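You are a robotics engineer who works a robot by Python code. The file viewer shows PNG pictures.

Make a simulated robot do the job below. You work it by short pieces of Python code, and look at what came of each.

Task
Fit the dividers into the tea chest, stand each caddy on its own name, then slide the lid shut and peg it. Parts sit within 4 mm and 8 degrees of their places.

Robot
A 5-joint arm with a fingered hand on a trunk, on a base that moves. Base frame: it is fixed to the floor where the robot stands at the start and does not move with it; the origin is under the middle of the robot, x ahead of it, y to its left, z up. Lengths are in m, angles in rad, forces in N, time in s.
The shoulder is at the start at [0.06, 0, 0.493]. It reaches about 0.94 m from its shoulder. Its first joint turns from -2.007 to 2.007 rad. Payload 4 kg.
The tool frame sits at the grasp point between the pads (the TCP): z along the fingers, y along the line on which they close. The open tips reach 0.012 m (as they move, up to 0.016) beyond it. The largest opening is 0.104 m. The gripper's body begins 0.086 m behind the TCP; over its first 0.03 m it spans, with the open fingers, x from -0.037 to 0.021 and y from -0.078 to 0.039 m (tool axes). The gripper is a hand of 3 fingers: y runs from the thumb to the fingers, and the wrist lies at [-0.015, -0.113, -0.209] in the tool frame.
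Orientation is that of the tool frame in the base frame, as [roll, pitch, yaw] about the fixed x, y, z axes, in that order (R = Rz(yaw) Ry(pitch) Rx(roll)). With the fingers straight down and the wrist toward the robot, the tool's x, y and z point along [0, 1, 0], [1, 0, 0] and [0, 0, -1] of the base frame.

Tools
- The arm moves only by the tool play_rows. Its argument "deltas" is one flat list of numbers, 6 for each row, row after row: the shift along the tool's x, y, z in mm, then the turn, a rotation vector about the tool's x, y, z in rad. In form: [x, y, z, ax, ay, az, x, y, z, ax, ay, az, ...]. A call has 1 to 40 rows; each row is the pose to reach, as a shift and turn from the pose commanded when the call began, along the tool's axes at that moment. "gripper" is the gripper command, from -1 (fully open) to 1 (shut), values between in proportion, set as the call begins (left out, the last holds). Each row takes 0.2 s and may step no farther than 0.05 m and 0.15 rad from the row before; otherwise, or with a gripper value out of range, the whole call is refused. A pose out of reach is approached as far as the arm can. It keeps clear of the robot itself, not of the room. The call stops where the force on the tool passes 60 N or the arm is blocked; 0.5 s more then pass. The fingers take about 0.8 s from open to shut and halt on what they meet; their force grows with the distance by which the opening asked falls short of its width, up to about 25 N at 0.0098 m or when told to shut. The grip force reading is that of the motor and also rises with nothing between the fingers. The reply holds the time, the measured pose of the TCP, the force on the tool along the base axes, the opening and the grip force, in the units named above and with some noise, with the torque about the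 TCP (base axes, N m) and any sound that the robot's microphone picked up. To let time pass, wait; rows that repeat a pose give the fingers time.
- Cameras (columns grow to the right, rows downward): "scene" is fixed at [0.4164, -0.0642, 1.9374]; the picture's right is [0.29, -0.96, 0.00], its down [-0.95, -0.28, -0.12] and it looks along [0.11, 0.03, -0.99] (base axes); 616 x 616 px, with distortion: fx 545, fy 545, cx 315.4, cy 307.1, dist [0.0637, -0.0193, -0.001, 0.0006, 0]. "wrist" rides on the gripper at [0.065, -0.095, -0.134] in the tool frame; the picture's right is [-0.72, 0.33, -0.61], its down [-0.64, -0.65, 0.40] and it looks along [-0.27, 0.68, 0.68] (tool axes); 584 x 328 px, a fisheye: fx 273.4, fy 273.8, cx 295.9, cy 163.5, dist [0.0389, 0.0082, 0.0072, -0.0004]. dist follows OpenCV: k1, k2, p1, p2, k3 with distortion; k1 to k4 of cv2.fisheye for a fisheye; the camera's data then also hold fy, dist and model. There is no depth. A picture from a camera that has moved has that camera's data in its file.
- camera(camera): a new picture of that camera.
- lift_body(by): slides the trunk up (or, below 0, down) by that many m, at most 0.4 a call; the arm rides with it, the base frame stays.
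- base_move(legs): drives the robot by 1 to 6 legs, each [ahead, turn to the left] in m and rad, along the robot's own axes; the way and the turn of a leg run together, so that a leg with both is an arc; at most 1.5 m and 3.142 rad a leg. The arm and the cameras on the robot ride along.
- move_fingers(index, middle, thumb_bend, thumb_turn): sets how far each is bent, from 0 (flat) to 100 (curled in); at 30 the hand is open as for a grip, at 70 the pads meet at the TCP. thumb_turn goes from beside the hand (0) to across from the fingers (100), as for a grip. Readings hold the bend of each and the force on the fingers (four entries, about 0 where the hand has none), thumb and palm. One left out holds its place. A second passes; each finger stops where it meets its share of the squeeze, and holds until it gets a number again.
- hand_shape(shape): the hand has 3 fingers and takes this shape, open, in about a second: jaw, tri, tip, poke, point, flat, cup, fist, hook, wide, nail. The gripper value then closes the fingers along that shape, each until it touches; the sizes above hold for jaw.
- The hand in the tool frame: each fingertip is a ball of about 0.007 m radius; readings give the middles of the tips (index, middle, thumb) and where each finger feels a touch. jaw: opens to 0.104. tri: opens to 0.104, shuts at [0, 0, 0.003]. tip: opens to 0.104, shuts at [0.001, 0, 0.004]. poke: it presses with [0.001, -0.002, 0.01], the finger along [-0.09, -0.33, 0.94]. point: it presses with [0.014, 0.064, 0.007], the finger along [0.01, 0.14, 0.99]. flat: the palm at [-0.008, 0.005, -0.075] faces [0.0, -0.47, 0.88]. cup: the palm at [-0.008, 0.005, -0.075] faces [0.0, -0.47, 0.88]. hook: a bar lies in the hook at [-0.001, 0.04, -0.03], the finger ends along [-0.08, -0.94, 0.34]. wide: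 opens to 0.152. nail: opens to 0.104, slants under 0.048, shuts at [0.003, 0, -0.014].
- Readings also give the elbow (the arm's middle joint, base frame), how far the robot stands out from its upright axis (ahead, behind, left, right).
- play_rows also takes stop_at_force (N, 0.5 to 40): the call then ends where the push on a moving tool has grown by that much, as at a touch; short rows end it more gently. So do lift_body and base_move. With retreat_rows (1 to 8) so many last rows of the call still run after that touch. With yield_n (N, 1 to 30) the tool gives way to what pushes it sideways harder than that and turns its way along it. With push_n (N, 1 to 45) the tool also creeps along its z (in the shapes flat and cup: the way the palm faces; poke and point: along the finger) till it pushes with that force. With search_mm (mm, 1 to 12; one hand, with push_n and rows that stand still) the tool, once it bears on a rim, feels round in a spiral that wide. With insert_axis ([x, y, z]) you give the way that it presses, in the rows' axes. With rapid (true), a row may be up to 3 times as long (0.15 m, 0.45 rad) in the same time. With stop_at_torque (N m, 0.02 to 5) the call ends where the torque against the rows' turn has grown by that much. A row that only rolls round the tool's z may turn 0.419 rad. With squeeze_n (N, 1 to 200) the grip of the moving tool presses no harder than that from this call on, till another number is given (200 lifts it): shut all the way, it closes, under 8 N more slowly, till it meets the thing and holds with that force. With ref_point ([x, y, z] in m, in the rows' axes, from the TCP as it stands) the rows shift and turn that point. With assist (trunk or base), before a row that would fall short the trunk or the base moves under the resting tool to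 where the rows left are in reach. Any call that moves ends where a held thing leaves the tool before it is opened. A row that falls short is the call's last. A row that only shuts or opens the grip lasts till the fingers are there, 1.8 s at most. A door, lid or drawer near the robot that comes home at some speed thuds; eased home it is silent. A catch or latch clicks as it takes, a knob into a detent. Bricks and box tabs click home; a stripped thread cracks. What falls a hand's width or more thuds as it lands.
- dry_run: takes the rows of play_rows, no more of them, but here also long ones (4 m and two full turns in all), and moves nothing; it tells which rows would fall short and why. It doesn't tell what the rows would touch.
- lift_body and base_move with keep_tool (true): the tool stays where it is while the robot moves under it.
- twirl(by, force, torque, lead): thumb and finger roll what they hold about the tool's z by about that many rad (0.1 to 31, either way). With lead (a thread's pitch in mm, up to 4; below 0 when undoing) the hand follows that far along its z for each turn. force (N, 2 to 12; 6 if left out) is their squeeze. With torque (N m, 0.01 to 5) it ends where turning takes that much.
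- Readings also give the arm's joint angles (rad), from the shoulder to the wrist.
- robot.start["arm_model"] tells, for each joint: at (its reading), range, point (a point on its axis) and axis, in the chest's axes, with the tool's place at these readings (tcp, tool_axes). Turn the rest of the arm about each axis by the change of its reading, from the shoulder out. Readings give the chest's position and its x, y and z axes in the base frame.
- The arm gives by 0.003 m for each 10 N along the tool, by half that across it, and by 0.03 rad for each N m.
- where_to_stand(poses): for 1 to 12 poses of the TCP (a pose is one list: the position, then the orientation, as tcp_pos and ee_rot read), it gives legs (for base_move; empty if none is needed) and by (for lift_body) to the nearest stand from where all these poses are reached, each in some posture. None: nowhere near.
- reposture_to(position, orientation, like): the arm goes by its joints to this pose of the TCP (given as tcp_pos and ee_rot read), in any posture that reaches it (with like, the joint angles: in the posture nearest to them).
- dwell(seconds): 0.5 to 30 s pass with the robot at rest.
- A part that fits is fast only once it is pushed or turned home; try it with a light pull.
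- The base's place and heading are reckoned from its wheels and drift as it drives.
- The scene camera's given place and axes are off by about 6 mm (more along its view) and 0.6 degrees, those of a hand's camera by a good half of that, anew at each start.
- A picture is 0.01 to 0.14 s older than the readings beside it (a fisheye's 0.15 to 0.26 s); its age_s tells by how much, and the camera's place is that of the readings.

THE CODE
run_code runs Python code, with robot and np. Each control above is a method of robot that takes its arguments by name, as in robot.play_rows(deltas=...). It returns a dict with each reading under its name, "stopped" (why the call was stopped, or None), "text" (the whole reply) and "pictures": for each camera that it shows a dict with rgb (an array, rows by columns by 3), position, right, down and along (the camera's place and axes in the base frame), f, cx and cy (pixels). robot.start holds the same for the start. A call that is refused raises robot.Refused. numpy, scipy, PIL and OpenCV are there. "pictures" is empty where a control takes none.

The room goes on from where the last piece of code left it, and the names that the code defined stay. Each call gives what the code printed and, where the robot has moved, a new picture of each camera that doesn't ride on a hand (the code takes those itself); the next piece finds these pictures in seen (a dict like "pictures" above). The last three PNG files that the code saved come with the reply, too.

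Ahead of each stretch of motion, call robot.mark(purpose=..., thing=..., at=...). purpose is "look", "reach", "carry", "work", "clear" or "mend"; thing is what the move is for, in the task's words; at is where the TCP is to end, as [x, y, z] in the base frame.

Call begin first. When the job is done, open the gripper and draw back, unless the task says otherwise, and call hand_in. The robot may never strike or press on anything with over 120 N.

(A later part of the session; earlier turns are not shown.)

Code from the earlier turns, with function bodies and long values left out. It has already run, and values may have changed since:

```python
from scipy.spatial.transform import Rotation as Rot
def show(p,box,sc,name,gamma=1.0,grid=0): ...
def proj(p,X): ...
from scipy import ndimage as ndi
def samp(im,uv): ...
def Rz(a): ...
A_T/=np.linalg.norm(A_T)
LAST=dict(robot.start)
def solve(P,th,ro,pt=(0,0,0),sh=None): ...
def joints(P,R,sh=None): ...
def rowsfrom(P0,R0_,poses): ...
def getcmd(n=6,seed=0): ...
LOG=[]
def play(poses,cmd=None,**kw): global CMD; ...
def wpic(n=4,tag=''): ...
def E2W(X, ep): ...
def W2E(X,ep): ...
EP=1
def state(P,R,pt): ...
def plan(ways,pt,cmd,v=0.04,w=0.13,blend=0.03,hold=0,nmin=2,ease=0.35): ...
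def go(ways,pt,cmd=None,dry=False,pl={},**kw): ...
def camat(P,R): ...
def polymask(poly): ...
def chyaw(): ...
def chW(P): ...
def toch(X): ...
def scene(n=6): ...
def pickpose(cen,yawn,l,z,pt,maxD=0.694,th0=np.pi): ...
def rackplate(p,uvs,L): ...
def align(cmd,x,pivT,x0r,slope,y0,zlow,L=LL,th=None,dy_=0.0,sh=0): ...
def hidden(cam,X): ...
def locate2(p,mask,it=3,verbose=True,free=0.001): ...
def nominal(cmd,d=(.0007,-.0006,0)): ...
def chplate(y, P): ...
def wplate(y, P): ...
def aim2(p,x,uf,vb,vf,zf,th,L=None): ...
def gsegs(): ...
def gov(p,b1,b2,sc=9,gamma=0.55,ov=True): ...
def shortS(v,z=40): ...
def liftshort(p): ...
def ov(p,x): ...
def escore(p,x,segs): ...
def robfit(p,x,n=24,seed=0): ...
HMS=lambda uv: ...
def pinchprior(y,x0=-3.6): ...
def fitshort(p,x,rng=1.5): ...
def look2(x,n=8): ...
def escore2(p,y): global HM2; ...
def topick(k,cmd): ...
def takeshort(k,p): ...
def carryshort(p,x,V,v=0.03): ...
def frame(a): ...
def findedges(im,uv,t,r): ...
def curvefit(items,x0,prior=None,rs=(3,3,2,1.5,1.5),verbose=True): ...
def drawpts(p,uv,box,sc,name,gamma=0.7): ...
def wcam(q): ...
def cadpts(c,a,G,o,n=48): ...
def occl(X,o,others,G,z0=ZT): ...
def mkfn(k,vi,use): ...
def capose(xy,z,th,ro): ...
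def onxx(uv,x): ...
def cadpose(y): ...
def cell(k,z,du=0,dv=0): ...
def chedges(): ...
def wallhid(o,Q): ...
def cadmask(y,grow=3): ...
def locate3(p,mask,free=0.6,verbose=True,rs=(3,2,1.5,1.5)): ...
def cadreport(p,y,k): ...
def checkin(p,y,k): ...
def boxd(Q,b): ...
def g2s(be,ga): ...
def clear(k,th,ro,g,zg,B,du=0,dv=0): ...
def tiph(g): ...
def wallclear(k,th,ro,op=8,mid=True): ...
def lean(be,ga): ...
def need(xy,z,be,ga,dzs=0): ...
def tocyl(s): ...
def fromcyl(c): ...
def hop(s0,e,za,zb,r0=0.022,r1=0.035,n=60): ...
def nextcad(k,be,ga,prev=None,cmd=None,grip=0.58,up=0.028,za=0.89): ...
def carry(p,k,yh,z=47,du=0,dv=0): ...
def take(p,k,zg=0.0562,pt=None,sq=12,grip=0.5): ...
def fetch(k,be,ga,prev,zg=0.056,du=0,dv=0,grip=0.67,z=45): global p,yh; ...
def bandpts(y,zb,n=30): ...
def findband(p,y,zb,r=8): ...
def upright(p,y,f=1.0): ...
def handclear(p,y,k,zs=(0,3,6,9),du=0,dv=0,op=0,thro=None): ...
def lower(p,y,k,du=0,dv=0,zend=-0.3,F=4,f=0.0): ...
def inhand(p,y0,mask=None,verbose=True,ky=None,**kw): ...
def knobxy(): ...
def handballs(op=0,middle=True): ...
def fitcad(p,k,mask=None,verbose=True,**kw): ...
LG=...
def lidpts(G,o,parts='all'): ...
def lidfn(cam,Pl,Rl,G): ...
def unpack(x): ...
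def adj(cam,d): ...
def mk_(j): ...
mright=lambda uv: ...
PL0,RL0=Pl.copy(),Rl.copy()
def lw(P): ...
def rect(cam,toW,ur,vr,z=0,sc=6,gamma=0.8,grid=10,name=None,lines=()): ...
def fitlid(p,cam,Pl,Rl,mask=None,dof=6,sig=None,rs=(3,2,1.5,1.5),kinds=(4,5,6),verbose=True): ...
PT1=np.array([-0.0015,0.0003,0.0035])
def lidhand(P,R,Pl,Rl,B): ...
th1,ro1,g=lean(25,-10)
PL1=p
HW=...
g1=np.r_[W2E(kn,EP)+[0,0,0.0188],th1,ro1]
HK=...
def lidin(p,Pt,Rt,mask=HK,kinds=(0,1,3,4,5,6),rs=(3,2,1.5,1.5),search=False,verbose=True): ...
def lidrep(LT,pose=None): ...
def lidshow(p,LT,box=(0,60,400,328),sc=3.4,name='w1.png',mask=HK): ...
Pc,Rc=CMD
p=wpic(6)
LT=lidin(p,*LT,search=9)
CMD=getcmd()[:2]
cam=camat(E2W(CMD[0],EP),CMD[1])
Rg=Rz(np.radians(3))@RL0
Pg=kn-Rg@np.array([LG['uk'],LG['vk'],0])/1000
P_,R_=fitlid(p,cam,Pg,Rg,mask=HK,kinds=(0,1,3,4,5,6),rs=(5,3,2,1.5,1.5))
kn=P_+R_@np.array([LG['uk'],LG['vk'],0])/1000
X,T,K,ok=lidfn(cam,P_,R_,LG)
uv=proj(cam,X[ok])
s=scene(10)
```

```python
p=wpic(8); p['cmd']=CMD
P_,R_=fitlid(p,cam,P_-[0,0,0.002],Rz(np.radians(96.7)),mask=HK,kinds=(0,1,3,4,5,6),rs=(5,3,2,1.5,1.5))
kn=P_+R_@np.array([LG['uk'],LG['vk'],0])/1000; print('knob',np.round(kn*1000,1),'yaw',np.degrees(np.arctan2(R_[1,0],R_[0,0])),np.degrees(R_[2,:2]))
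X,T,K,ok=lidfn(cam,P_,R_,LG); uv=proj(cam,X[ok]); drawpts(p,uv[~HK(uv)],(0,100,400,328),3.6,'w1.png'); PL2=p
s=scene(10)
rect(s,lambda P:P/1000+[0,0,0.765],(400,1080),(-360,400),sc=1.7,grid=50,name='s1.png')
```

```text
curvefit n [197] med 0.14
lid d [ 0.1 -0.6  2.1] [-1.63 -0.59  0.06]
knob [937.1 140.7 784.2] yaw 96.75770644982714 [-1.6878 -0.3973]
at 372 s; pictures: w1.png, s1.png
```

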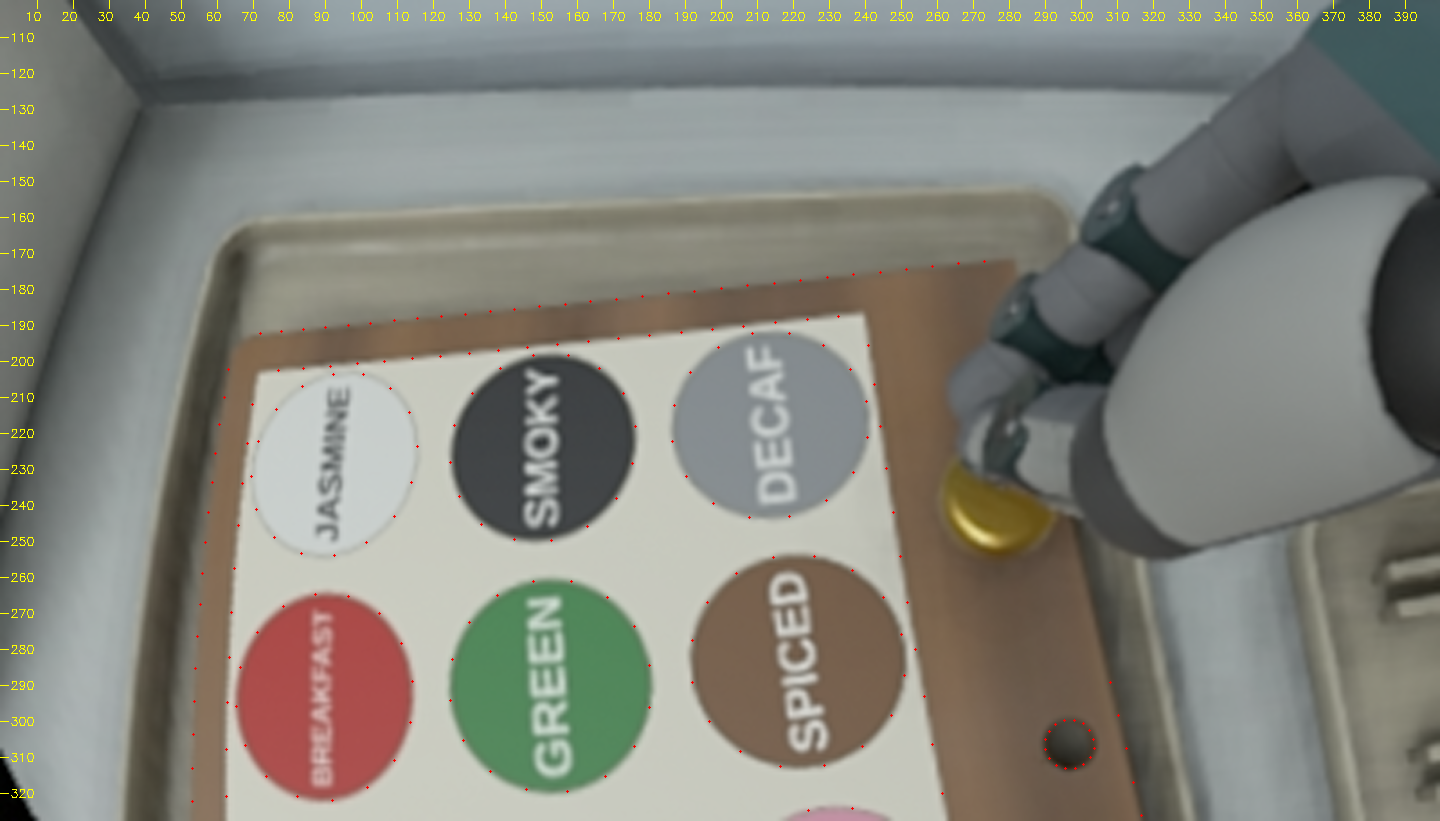

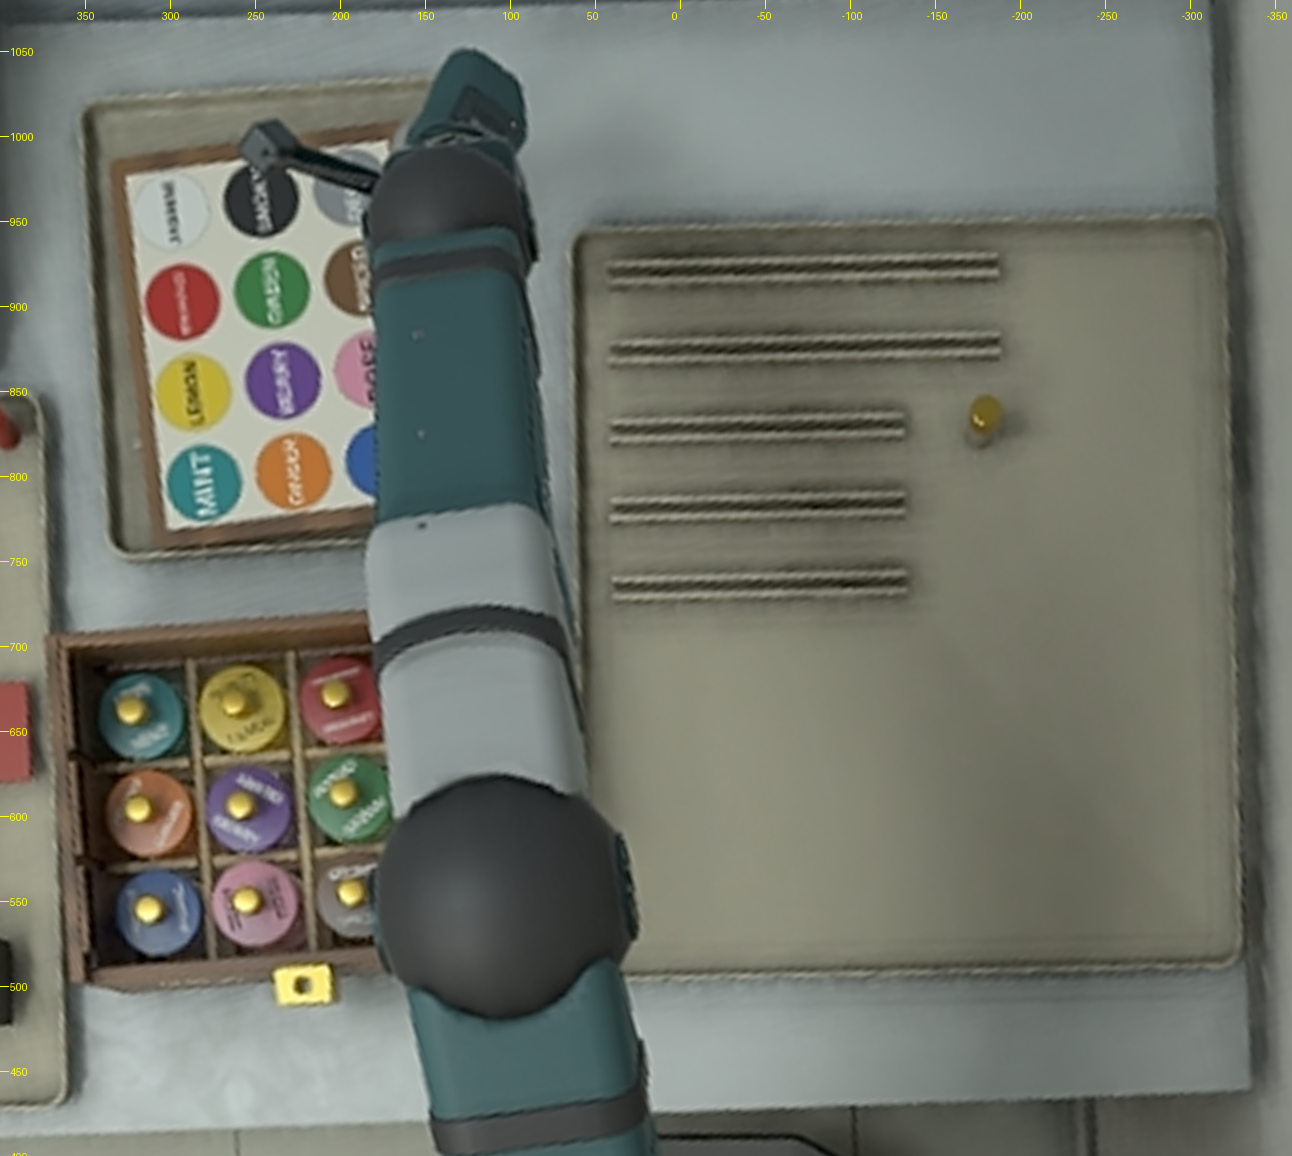

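```python
PT2=np.array([-0.0023,0.0005,0.0120])   # tool point that sits on the lid's top, on the knob's axis
th2,ro2,g=lean(-1.0,0.0); k_=W2E(kn,EP)
P,R,az=solve(k_,th2,ro2,PT2); print('lid normal in tool',np.round(np.degrees(R.T@R_[:,2]),1),joints(P,R))
robot.mark(purpose='mend',thing='lid',at=[float(v) for v in P])
s0=state(*CMD,PT2); g2=np.r_[k_,th2,ro2]
r=go([g2+[0,0,0.036,0,0],g2+[0,0,0.014,0,0],g2+[0,0,0.0025,0,0]],PT2,cmd=CMD,pl=dict(v=0.014,w=0.14,blend=0.008,hold=2),gripper=0.27)
p=wpic(4); p['cmd']=CMD; Pc,Rc=CMD
HO=polymask([(235,262),(240,235),(262,228),(268,185),(284,155),(318,125),(360,90),(584,90),(584,328),(335,328),(312,290),(275,285),(245,278)])
LT=lidin(p,Rc.T@(W2E(P_,EP)-Pc),Rc.T@R_,mask=HO); lidrep(LT); lidshow(p,LT,mask=HO,box=(0,0,400,328))
print('knob base in tool',np.round(LT[0]*1000+LT[1]@[LG['uk'],LG['vk'],0],1),np.round(np.degrees(LT[1][:,2]),1))
```

```text
lid normal in tool [  0.7  -0.3 -57.3] {'az': np.float64(0.16921897610285297), 'th': np.float64(2.4956093732265723), 'ro': np.float64(-0.0289955471441905), 'off': np.float64(-2.0596166061316112e-17), 'r': np.float64(0.6436721754335241), 'dz': np.float64(-0.03517460668196937), 'D': np.float64(0.6446325483425086)}
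stop: None | t 375.1 tcp [0.9361, 0.1427, 0.7969] [-3.141, 0.016, 1.76] F [-0.7, 0.2, -0.2] T [-0.01, 0.02, 0.02] w 0.0361 gf 0.0
   bend [55.0, 55.0, 56.0, 100.0] ff [0.0, 0.0, 0.0, 0.0, 0.1, 0.0] tips [[0.006, 0.0257, 0.0038], [-0.0113, 0.0257, 0.004], [0.0008, -0.0266, 0.0034]] q [-0.169, 1.114, 0.0, 0.997, 0.0, 0.384, -0.026] chest [0.1323, 0.0008, 1.0408]
    {'mean force': [0.29, 0.0, 0.01], "joints allow a turn about the tool's z of": [0.0, 0.0]}
curvefit n [249] med 0.23
lid d [-0.2 -1.  -0.2] [ 0.53 -0.11 -0.16]
knob [0.9365 0.1405 0.7843] yaw 96.92 back up -1.84 left up 0.12 corners z (BL,BR,FL,FR) [778.7 778.2 785.2 784.7] knob in tool [-2.1 -0.1 -3.5]
knob base in tool [-2.3 -0.2 14.5] [  0.8   0.3 -57.3]
at 375 s; pictures: scene, w1.png
```

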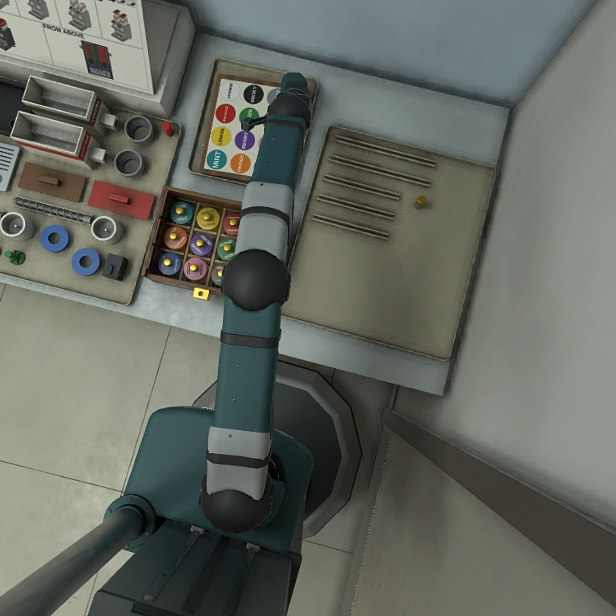

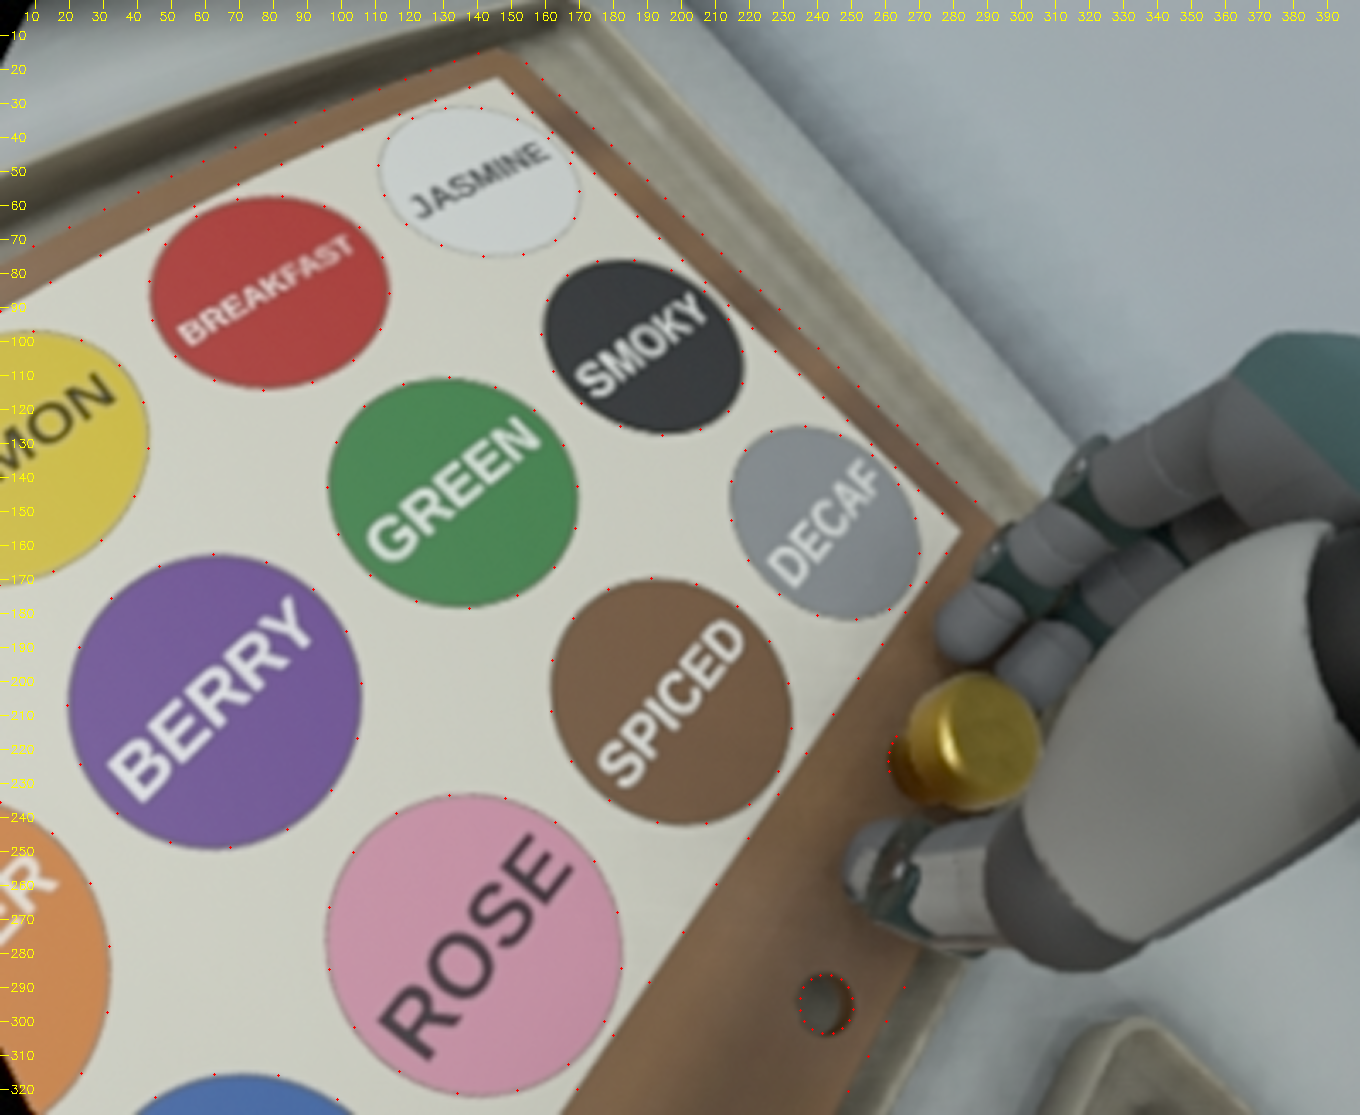

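```python
Pc,Rc=CMD; tg=(Pc+Rc@np.array([0,-0.0005,0.0018]),Rc)
r=play([tg,tg,tg],CMD,push_n=2.5); print(r['text'].split('\n')[-1]); CMD=getcmd()[:2]; print(np.round((CMD[0]-Pc)@Rc*1000,1))
r=play([CMD]*3,CMD,gripper=1,squeeze_n=200)
p=wpic(4); p['cmd']=CMD; LT=lidin(p,LT[0]-[0,0,0.002],LT[1]); lidrep(LT); lidshow(p,LT,box=(150,100,400,328),sc=5)
print('knob base in tool',np.round(LT[0]*1000+LT[1]@[LG['uk'],LG['vk'],0],1),np.round(np.degrees(LT[1][:,2]),1))
```

```text
stop: None | t 378.6 tcp [0.936, 0.142, 0.7954] [3.14, 0.016, 1.76] F [0.4, 0.7, 2.0] T [-0.02, 0.12, -0.07] w 0.0365 gf 0.0
   bend [56.0, 56.0, 56.0, 100.0] ff [0.0, 0.1, 0.1, 0.1, 0.0, 0.1] tips [[0.0063, 0.0246, 0.0038], [-0.0113, 0.0257, 0.004], [0.0008, -0.0266, 0.0034]] q [-0.169, 1.121, 0.0, 0.997, 0.0, 0.375, -0.026] chest [0.1318, 0.0008, 1.0409]
    {'mean force': [0.03, -0.11, 2.49], "joints allow a turn about the tool's z of": [0.0, 0.0]}
chest axes: [[1.0, 0.0002, 0.0004], [-0.0002, 1.0, 0.0], [-0.0004, 0.0, 1.0]]
[-0.   0.1  5.6]
stop: None | t 380.8 tcp [0.9366, 0.1425, 0.7932] [-3.141, 0.018, 1.76] F [-0.8, -0.4, -0.5] T [-0.09, -0.07, 0.0] w 0.0113 gf 25.4
   bend [70.0, 67.0, 64.0, 100.0] ff [14.4, 17.3, 0.1, 0.0, 28.4, 0.0] tips [[0.0071, 0.0072, 0.0036], [-0.0119, 0.012, 0.0027], [0.0, -0.0114, 0.0023]] q [-0.169, 1.121, 0.0, 1.0, 0.0, 0.374, -0.028] chest [0.1323, 0.0009, 1.0408]
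    {'mean force': [-0.09, -0.06, -0.23], 'touch': [[0.0049, 0.0081, -0.0023], [-0.0087, 0.0092, 0.0049], [0.0, -0.0098, 0.0001]], "joints allow a turn about the tool's z of": [0.0, 0.0]}
curvefit n [114] med 0.33
lid d [ 0.2 -0.5 -3.1] [ 2.2  -0.33 -0.43]
knob [0.9367 0.1411 0.7827] yaw 97.4 back up -2.31 left up 2.31 corners z (BL,BR,FL,FR) [781.9 772.7 790.  780.8] knob in tool [-1.4  0.9 -7.6]
knob base in tool [-1.8  0.1 10.4] [  1.2   2.4 -57.2]
at 381 s; pictures: scene, w1.png
```

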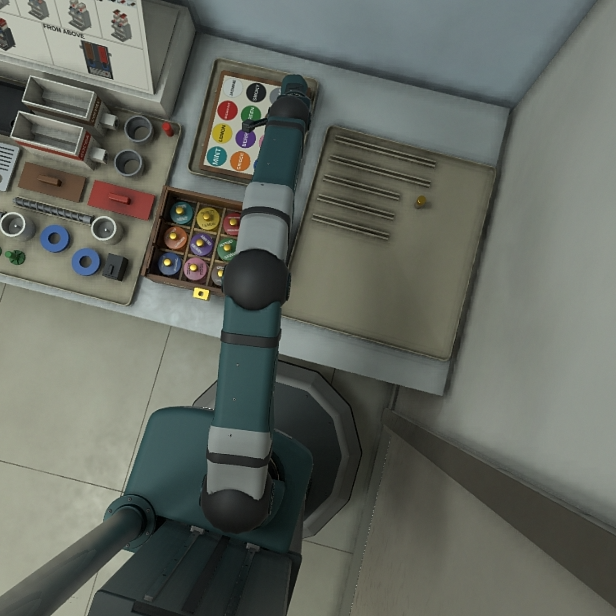

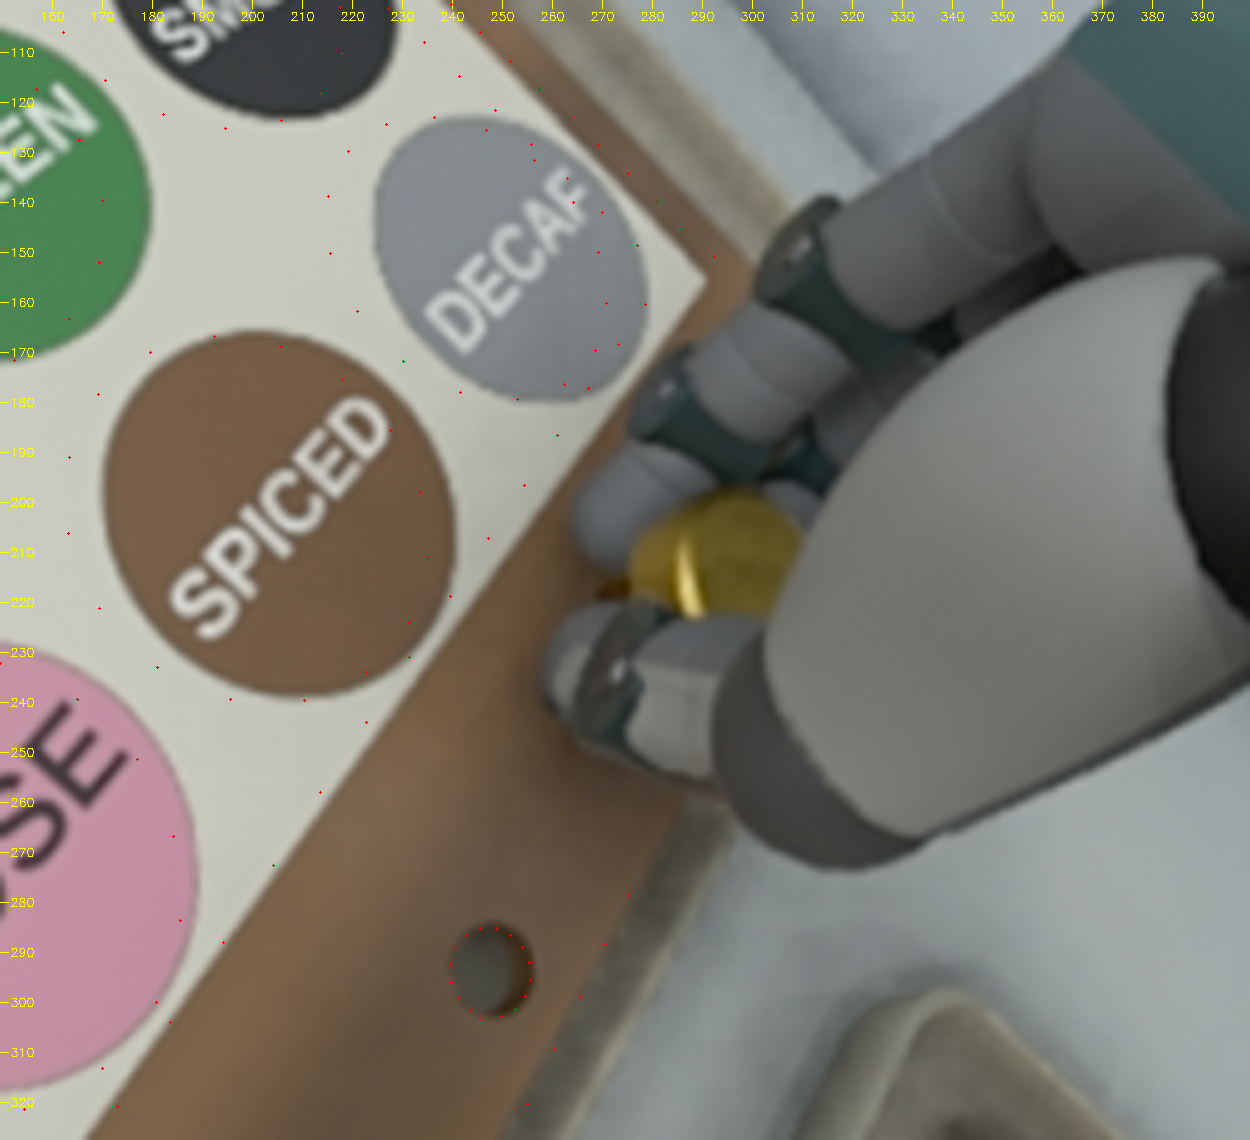

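```python
LT=lidin(p,*LT,search=6,rs=(4,3,2,1.5,1.5)); lidrep(LT); lidshow(p,LT,box=(0,0,400,328),sc=3.4)
print('knob base in tool',np.round(LT[0]*1000+LT[1]@[LG['uk'],LG['vk'],0],1),np.round(np.degrees(LT[1][:,2]),1))
```

```text
search [-6.  1. -3.]
curvefit n [249] med 0.24
lid d [-3.5 -1.9 -6.7] [ 3.23  2.68 -0.73]
knob [0.9388 0.1378 0.7825] yaw 95.18 back up -0.96 left up -0.32 corners z (BL,BR,FL,FR) [778.5 779.8 781.9 783.2] knob in tool [-5.4  1.5 -7.4]
knob base in tool [-5.4  1.6 10.6] [ -0.   -0.2 -57.3]
at 381 s; pictures: w1.png
```

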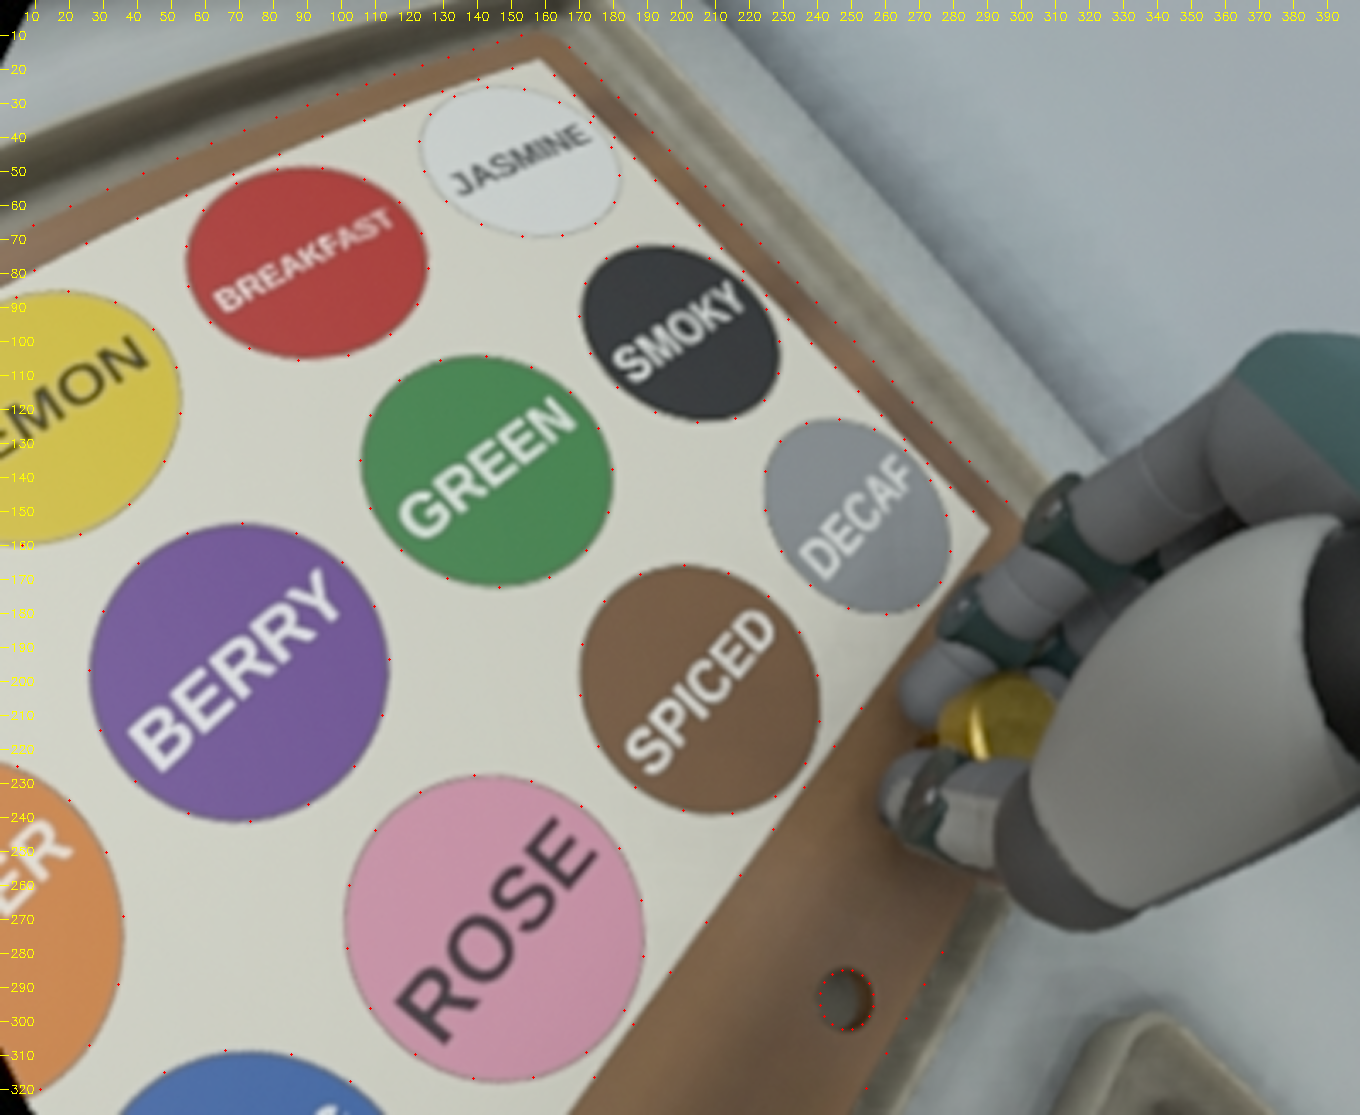

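```python
robot.mark(purpose='carry',thing='lid',at=[0.695,0.10,0.88])
s0=state(*CMD,PT2); LTa=LT
r=go([s0+[0,0,0.02,0,0]],PT2,cmd=CMD,pl=dict(v=0.007,hold=2))
p=wpic(4); p['cmd']=CMD; LT=lidin(p,*LT,search=4,rs=(4,3,2,1.5,1.5)); lidrep(LT); lidshow(p,LT,box=(0,0,400,328),sc=3.4)
print('knob base in tool',np.round(LT[0]*1000+LT[1]@[LG['uk'],LG['vk'],0],1),np.round(np.degrees(LT[1][:,2]),1))
```

```text
stop: None | t 382.8 tcp [0.9362, 0.1417, 0.8127] [3.14, 0.018, 1.762] F [0.5, 0.8, -1.4] T [-0.13, -0.12, -0.01] w 0.0114 gf 25.2
   bend [70.0, 67.0, 64.0, 100.0] ff [14.6, 18.5, 0.0, 0.1, 27.3, 0.0] tips [[0.0071, 0.0072, 0.0036], [-0.0119, 0.012, 0.0027], [0.0016, -0.012, 0.0022]] q [-0.169, 1.082, 0.0, 1.014, 0.0, 0.396, -0.028] chest [0.1324, 0.0009, 1.0408]
    {'mean force': [-0.02, -0.11, -2.08], 'touch': [[0.004, 0.0076, -0.0033], [-0.0092, 0.0087, 0.0048], [0.0002, -0.0101, -0.0011]], "joints allow a turn about the tool's z of": [0.0, 0.0]}
search [-0.7  0.7 -2. ]
curvefit n [253] med 0.21
lid d [ 0.  -0.   0.7] [ 1.   -0.76  0.19]
knob [0.9387 0.1375 0.8026] yaw 93.0 back up -2.51 left up -0.16 corners z (BL,BR,FL,FR) [794.1 794.7 803.  803.6] knob in tool [-5.2  1.4 -7.5]
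knob base in tool [-5.7  1.4 10.5] [  1.5   0.2 -57.3]
at 383 s; pictures: scene, w1.png
```

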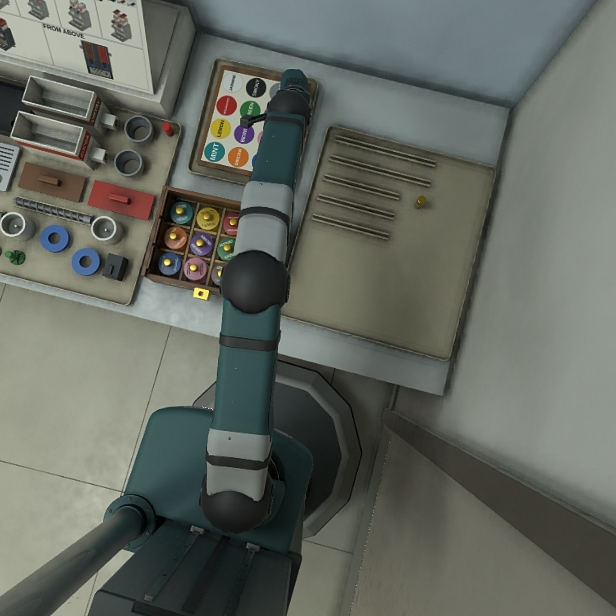

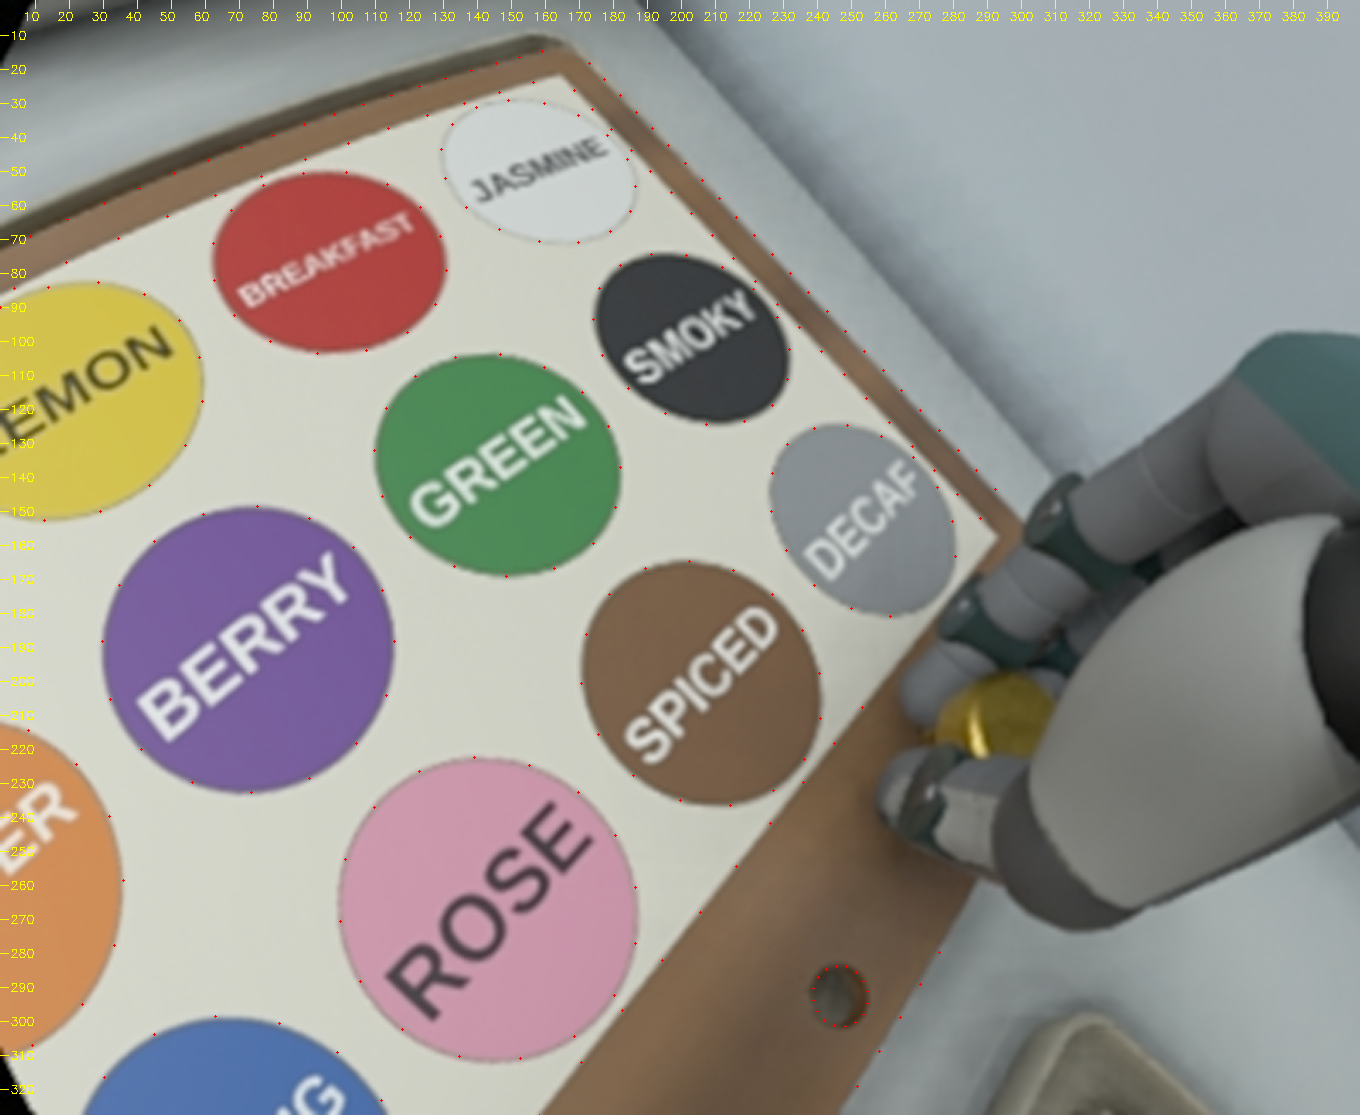

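```python
KB=np.array([LG['uk'],LG['vk'],0])/1000
def level(LT,tilt=(0,0)):
    "th, ro that make the held lid level (tilt: back up, left up, deg)"
    g=-(LT[1]@(np.array([np.radians(tilt[0]),np.radians(tilt[1]),1.]))); g/=np.linalg.norm(g)
    be=-np.arcsin(g[0]); ga=np.arctan2(-g[1],g[2]); return g2s(be,ga)[:2]
kb=LT[0]+LT[1]@KB; th3,ro3=level(LT,(0.3,0)); s0=state(*CMD,kb)
e=np.r_[W2E(chW([(90,-135,87+5)])[0],EP),th3,ro3]; print(np.round(s0,3),np.round(e,3))
W=hop(s0,e,0.878,0.876,r0=0.03,r1=0.01)
poses=plan(W,kb,CMD,v=0.03,blend=0.0005,hold=2); print(len(poses))
for q in poses[::2]: lidrep(LT,q)
```

```text
[ 0.939  0.137  0.803  2.496 -0.029] [0.699 0.083 0.862 2.491 0.052]
17
knob [0.9387 0.1375 0.8122] yaw 93.0 back up -2.51 left up -0.16 corners z (BL,BR,FL,FR) [803.7 804.3 812.5 813.2] knob in tool [-5.2  1.4 -7.5]
knob [0.9387 0.1375 0.8441] yaw 93.0 back up -2.51 left up -0.16 corners z (BL,BR,FL,FR) [835.6 836.2 844.5 845.1] knob in tool [-5.2  1.4 -7.5]
knob [0.9115 0.131  0.8747] yaw 92.4 back up -2.19 left up -0.15 corners z (BL,BR,FL,FR) [867.3 867.9 875.  875.6] knob in tool [-5.2  1.4 -7.5]
knob [0.8582 0.1185 0.8773] yaw 91.21 back up -1.56 left up -0.12 corners z (BL,BR,FL,FR) [871.9 872.4 877.5 877.9] knob in tool [-5.2  1.4 -7.5]
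knob [0.8028 0.1061 0.8769] yaw 89.97 back up -0.91 left up -0.09 corners z (BL,BR,FL,FR) [873.7 874.  876.9 877.2] knob in tool [-5.2  1.4 -7.5]
knob [0.7527 0.0953 0.8764] yaw 88.81 back up -0.32 left up -0.05 corners z (BL,BR,FL,FR) [875.3 875.5 876.4 876.6] knob in tool [-5.2  1.4 -7.5]
knob [0.714  0.0872 0.8759] yaw 87.91 back up 0.13 left up -0.01 corners z (BL,BR,FL,FR) [876.3 876.3 875.8 875.9] knob in tool [-5.2  1.4 -7.5]
knob [0.6996 0.0843 0.8622] yaw 87.56 back up 0.3 left up -0.0 corners z (BL,BR,FL,FR) [863.2 863.2 862.1 862.1] knob in tool [-5.2  1.4 -7.5]
knob [0.6996 0.0843 0.8622] yaw 87.56 back up 0.3 left up -0.0 corners z (BL,BR,FL,FR) [863.2 863.2 862.1 862.1] knob in tool [-5.2  1.4 -7.5]
at 383 s; pictures: none, as the robot has not moved
```

```python
robot.mark(purpose='carry',thing='lid',at=[float(v) for v in poses[-1][0]-[0,0,0.005]])
r=go(W,kb,cmd=CMD,pl=dict(v=0.03,blend=0.0005,hold=2))
p=wpic(4); p['cmd']=CMD; LT=lidin(p,*LT,search=4,rs=(4,3,2,1.5,1.5)); Pl,Rl=lidrep(LT); lidshow(p,LT,box=(0,0,584,328),sc=2.6)
print('knob base in tool',np.round(LT[0]*1000+LT[1]@[LG['uk'],LG['vk'],0],1),np.round(np.degrees(LT[1][:,2]),1),'COM in chest',np.round(toch(Pl+Rl@[-0.015,0,0])))
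```

```text
stop: None | t 386.3 tcp [0.6958, 0.089, 0.8727] [-3.142, -0.031, 1.67] F [-0.3, -0.2, -1.8] T [-0.15, -0.11, 0.01] w 0.0106 gf 25.3
   bend [71.0, 67.0, 64.0, 100.0] ff [12.1, 20.8, 0.0, 0.0, 28.1, 0.0] tips [[0.0095, 0.0064, 0.0034], [-0.0098, 0.012, 0.0037], [-0.0001, -0.0129, 0.0017]] q [-0.138, 0.367, 0.0, 2.14, 0.0, -0.01, 0.051] chest [0.1322, 0.0008, 1.0408]
    {'mean force': [0.4, 0.13, -2.02], 'touch': [[0.0057, 0.0073, -0.0034], [-0.0092, 0.009, 0.0046], [0.0001, -0.0108, 0.0001]], "joints allow a turn about the tool's z of": [0.0, 0.0]}
search [-0.7 -0.7  1.3]
curvefit n [250] med 0.21
lid d [-0.3  0.2  0.6] [ 0.81 -0.68  0.17]
knob [0.6997 0.0841 0.8623] yaw 88.74 back up 0.18 left up 0.05 corners z (BL,BR,FL,FR) [863.  862.8 862.4 862.2] knob in tool [-5.4  1.6 -7.5]
knob base in tool [-5.9  1.5 10.4] [  1.6   0.3 -57.3] COM in chest [[ 49. -47.  92.]]
at 386 s; pictures: scene, w1.png
```

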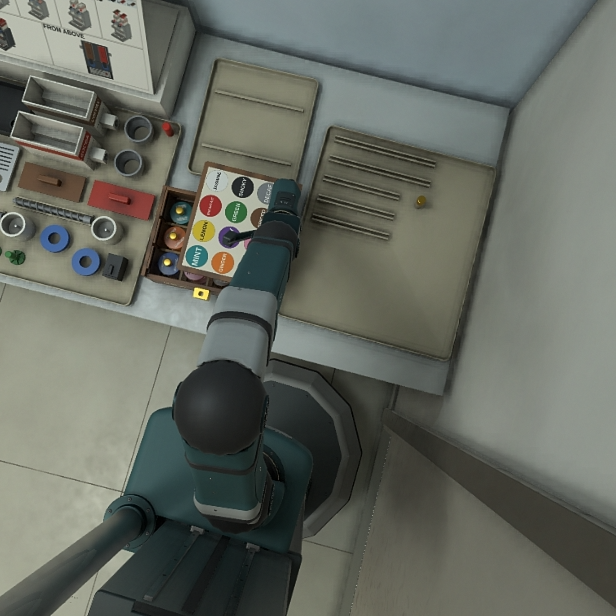

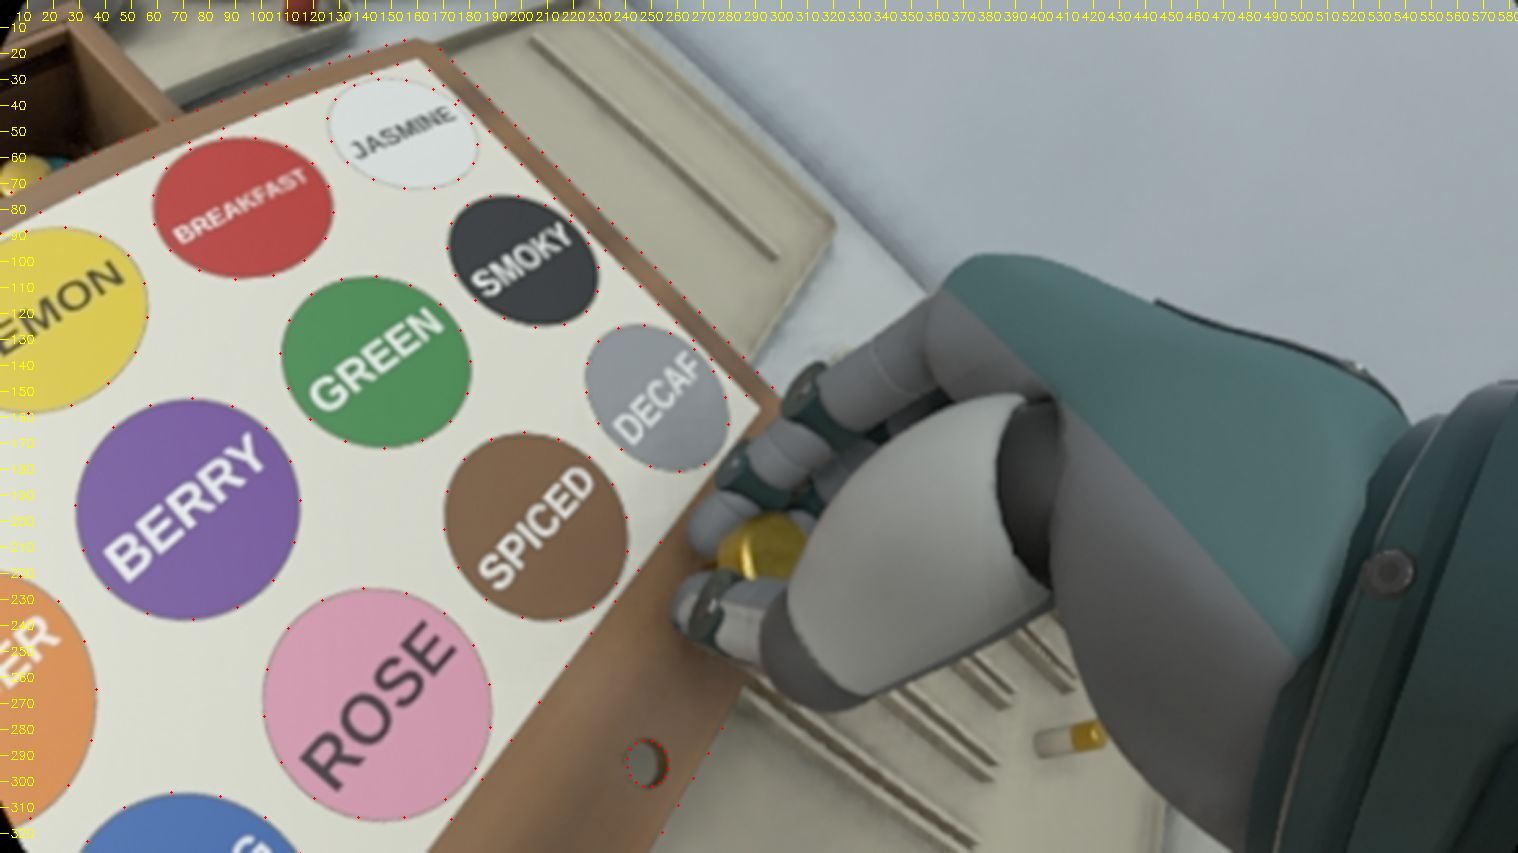

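```python
kb=LT[0]+LT[1]@KB; s0=state(*CMD,kb)
r=go([s0+[0,0,-0.0058,0,0]],kb,cmd=CMD,pl=dict(v=0.0025,hold=2),stop_at_force=4)
if LAST['stopped']: CMD=getcmd()[:2]
p=wpic(4); p['cmd']=CMD; LT=lidin(p,*LT); Pl,Rl=lidrep(LT)
```

```text
stop: stopped in row 4: the force on the tool changed by as much as was asked; the commanded pose now lies on the row's line, as far along as the tool got | t 387.7 tcp [0.6968, 0.0883, 0.8689] [-3.14, -0.031, 1.67] F [-0.1, -0.7, 0.0] T [-0.13, -0.03, 0.02] w 0.0106 gf 25.0
   bend [71.0, 67.0, 64.0, 100.0] ff [12.3, 21.1, 0.1, 0.1, 30.4, 0.0] tips [[0.0089, 0.005, 0.0039], [-0.01, 0.0127, 0.0032], [0.0001, -0.0116, 0.0018]] q [-0.138, 0.375, 0.0, 2.138, 0.0, -0.017, 0.051] chest [0.1322, 0.0008, 1.0408]
    {'touch': [[0.0055, 0.0067, -0.0036], [-0.0091, 0.0089, 0.005], [-0.0001, -0.011, 0.0002]], "joints allow a turn about the tool's z of": [0.0, 0.0], 'stopped in row 4': "the force on the tool changed by as much as was asked; the commanded pose now lies on the row's line, as far along as the tool got"}
curvefit n [77] med 0.41
lid d [-1.   0.2 -0.5] [1.6  0.01 0.98]
knob [0.6983 0.0829 0.8588] yaw 87.83 back up -0.0 left up 1.65 corners z (BL,BR,FL,FR) [863.5 856.9 863.5 856.9] knob in tool [-7.   0.6 -7. ]
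at 388 s; pictures: scene
```

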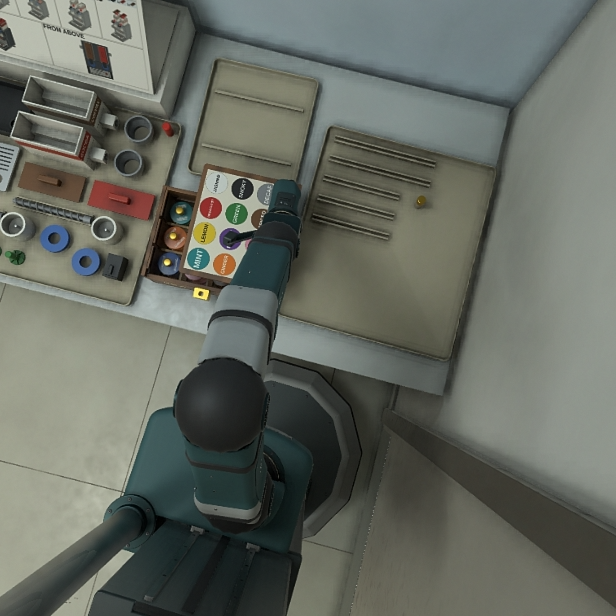

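```python
LT=lidin(p,*LT,search=4,rs=(4,3,2,1.5,1.5)); Pl,Rl=lidrep(LT); print(np.round(toch(Pl+Rl@[-0.015,0,0])))
kw_=W2E(Pl+Rl@KB,EP)
hd=lambda x,h,dn:(np.array([x,0,0])+h*np.array([0,A_T[2],-A_T[1]])+dn*A_T)/1000
def tipclear(P,R,kb_w,tips):
    out=[]
    for t in tips:
        for d,r in (((0,0,0),7),((0,0,7),2.5)):
            q=(P+R@((np.array(t)+d)/1000)-kb_w)*1000; rr=np.hypot(q[0],q[1])
            dh=np.hypot(max(rr-12,0),max(q[2]-22.7,13-q[2],0)); ds=np.hypot(max(rr-8,0),max(q[2]-13,0))
            out.append((min(dh,ds)-r,q[2]-r))
    return np.round(np.min(out,0),1)
ptH=hd(-2.5,-17,33); roA=np.radians(-47)
s0=state(*CMD,ptH); eH=np.r_[kw_,np.pi,roA]
W=[s0+[0,0,0.026,0,0],eH]; poses=plan(W,ptH,CMD,v=0.02,w=0.14,blend=0.012)
tips=[(6,25.7,4),(-11,25.7,4),(0,-26.6,3)]
for q in poses: print(np.round(q[0],3),tipclear(*q,kw_,tips))
print(robot.dry_run(deltas=rowsfrom(*CMD,poses))['text'][:100],joints(*poses[-1]))
```

```text
search [ 3.3 -4.   2. ]
curvefit n [103] med 0.57
lid d [0.7 0.2 0.4] [-0.19 -1.7  -0.44]
knob [0.6981 0.085  0.8617] yaw 90.04 back up 2.43 left up 4.54 corners z (BL,BR,FL,FR) [882.5 864.5 874.  855.9] knob in tool [-5.7  1.5 -9.8]
[[ 46. -48.  99.]]
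[0.697 0.089 0.876] [7.4 1. ]
[0.697 0.089 0.886] [ 7.2 10.7]
[0.698 0.09  0.896] [ 9.3 19.7]
[0.699 0.091 0.897] [10.3 18.9]
[0.701 0.092 0.897] [10.6 17. ]
[0.702 0.094 0.897] [11.1 15. ]
[0.703 0.095 0.897] [11.4 12.9]
[0.703 0.097 0.896] [12.2 11. ]
[0.704 0.098 0.896] [13.1  9.3]
[0.704 0.099 0.895] [14.   8.1]
[0.704 0.099 0.895] [14.9  7.2]
[0.704 0.1   0.895] [15.5  6.6]
[0.704 0.1   0.895] [15.8  6.2]
every row is in reach
fingertips at the last pose, as now bent (base frame): [[0.698, 0.106, 0.889], {'az': np.float64(0.22081684954046005), 'th': np.float64(3.141592653589793), 'ro': np.float64(-0.8203047484373348), 'off': np.float64(7.912467534312209e-17), 'r': np.float64(0.5565941513450922), 'dz': np.float64(0.08931748649509297), 'D': np.float64(0.5637150545314223)}
at 388 s; pictures: scene
```

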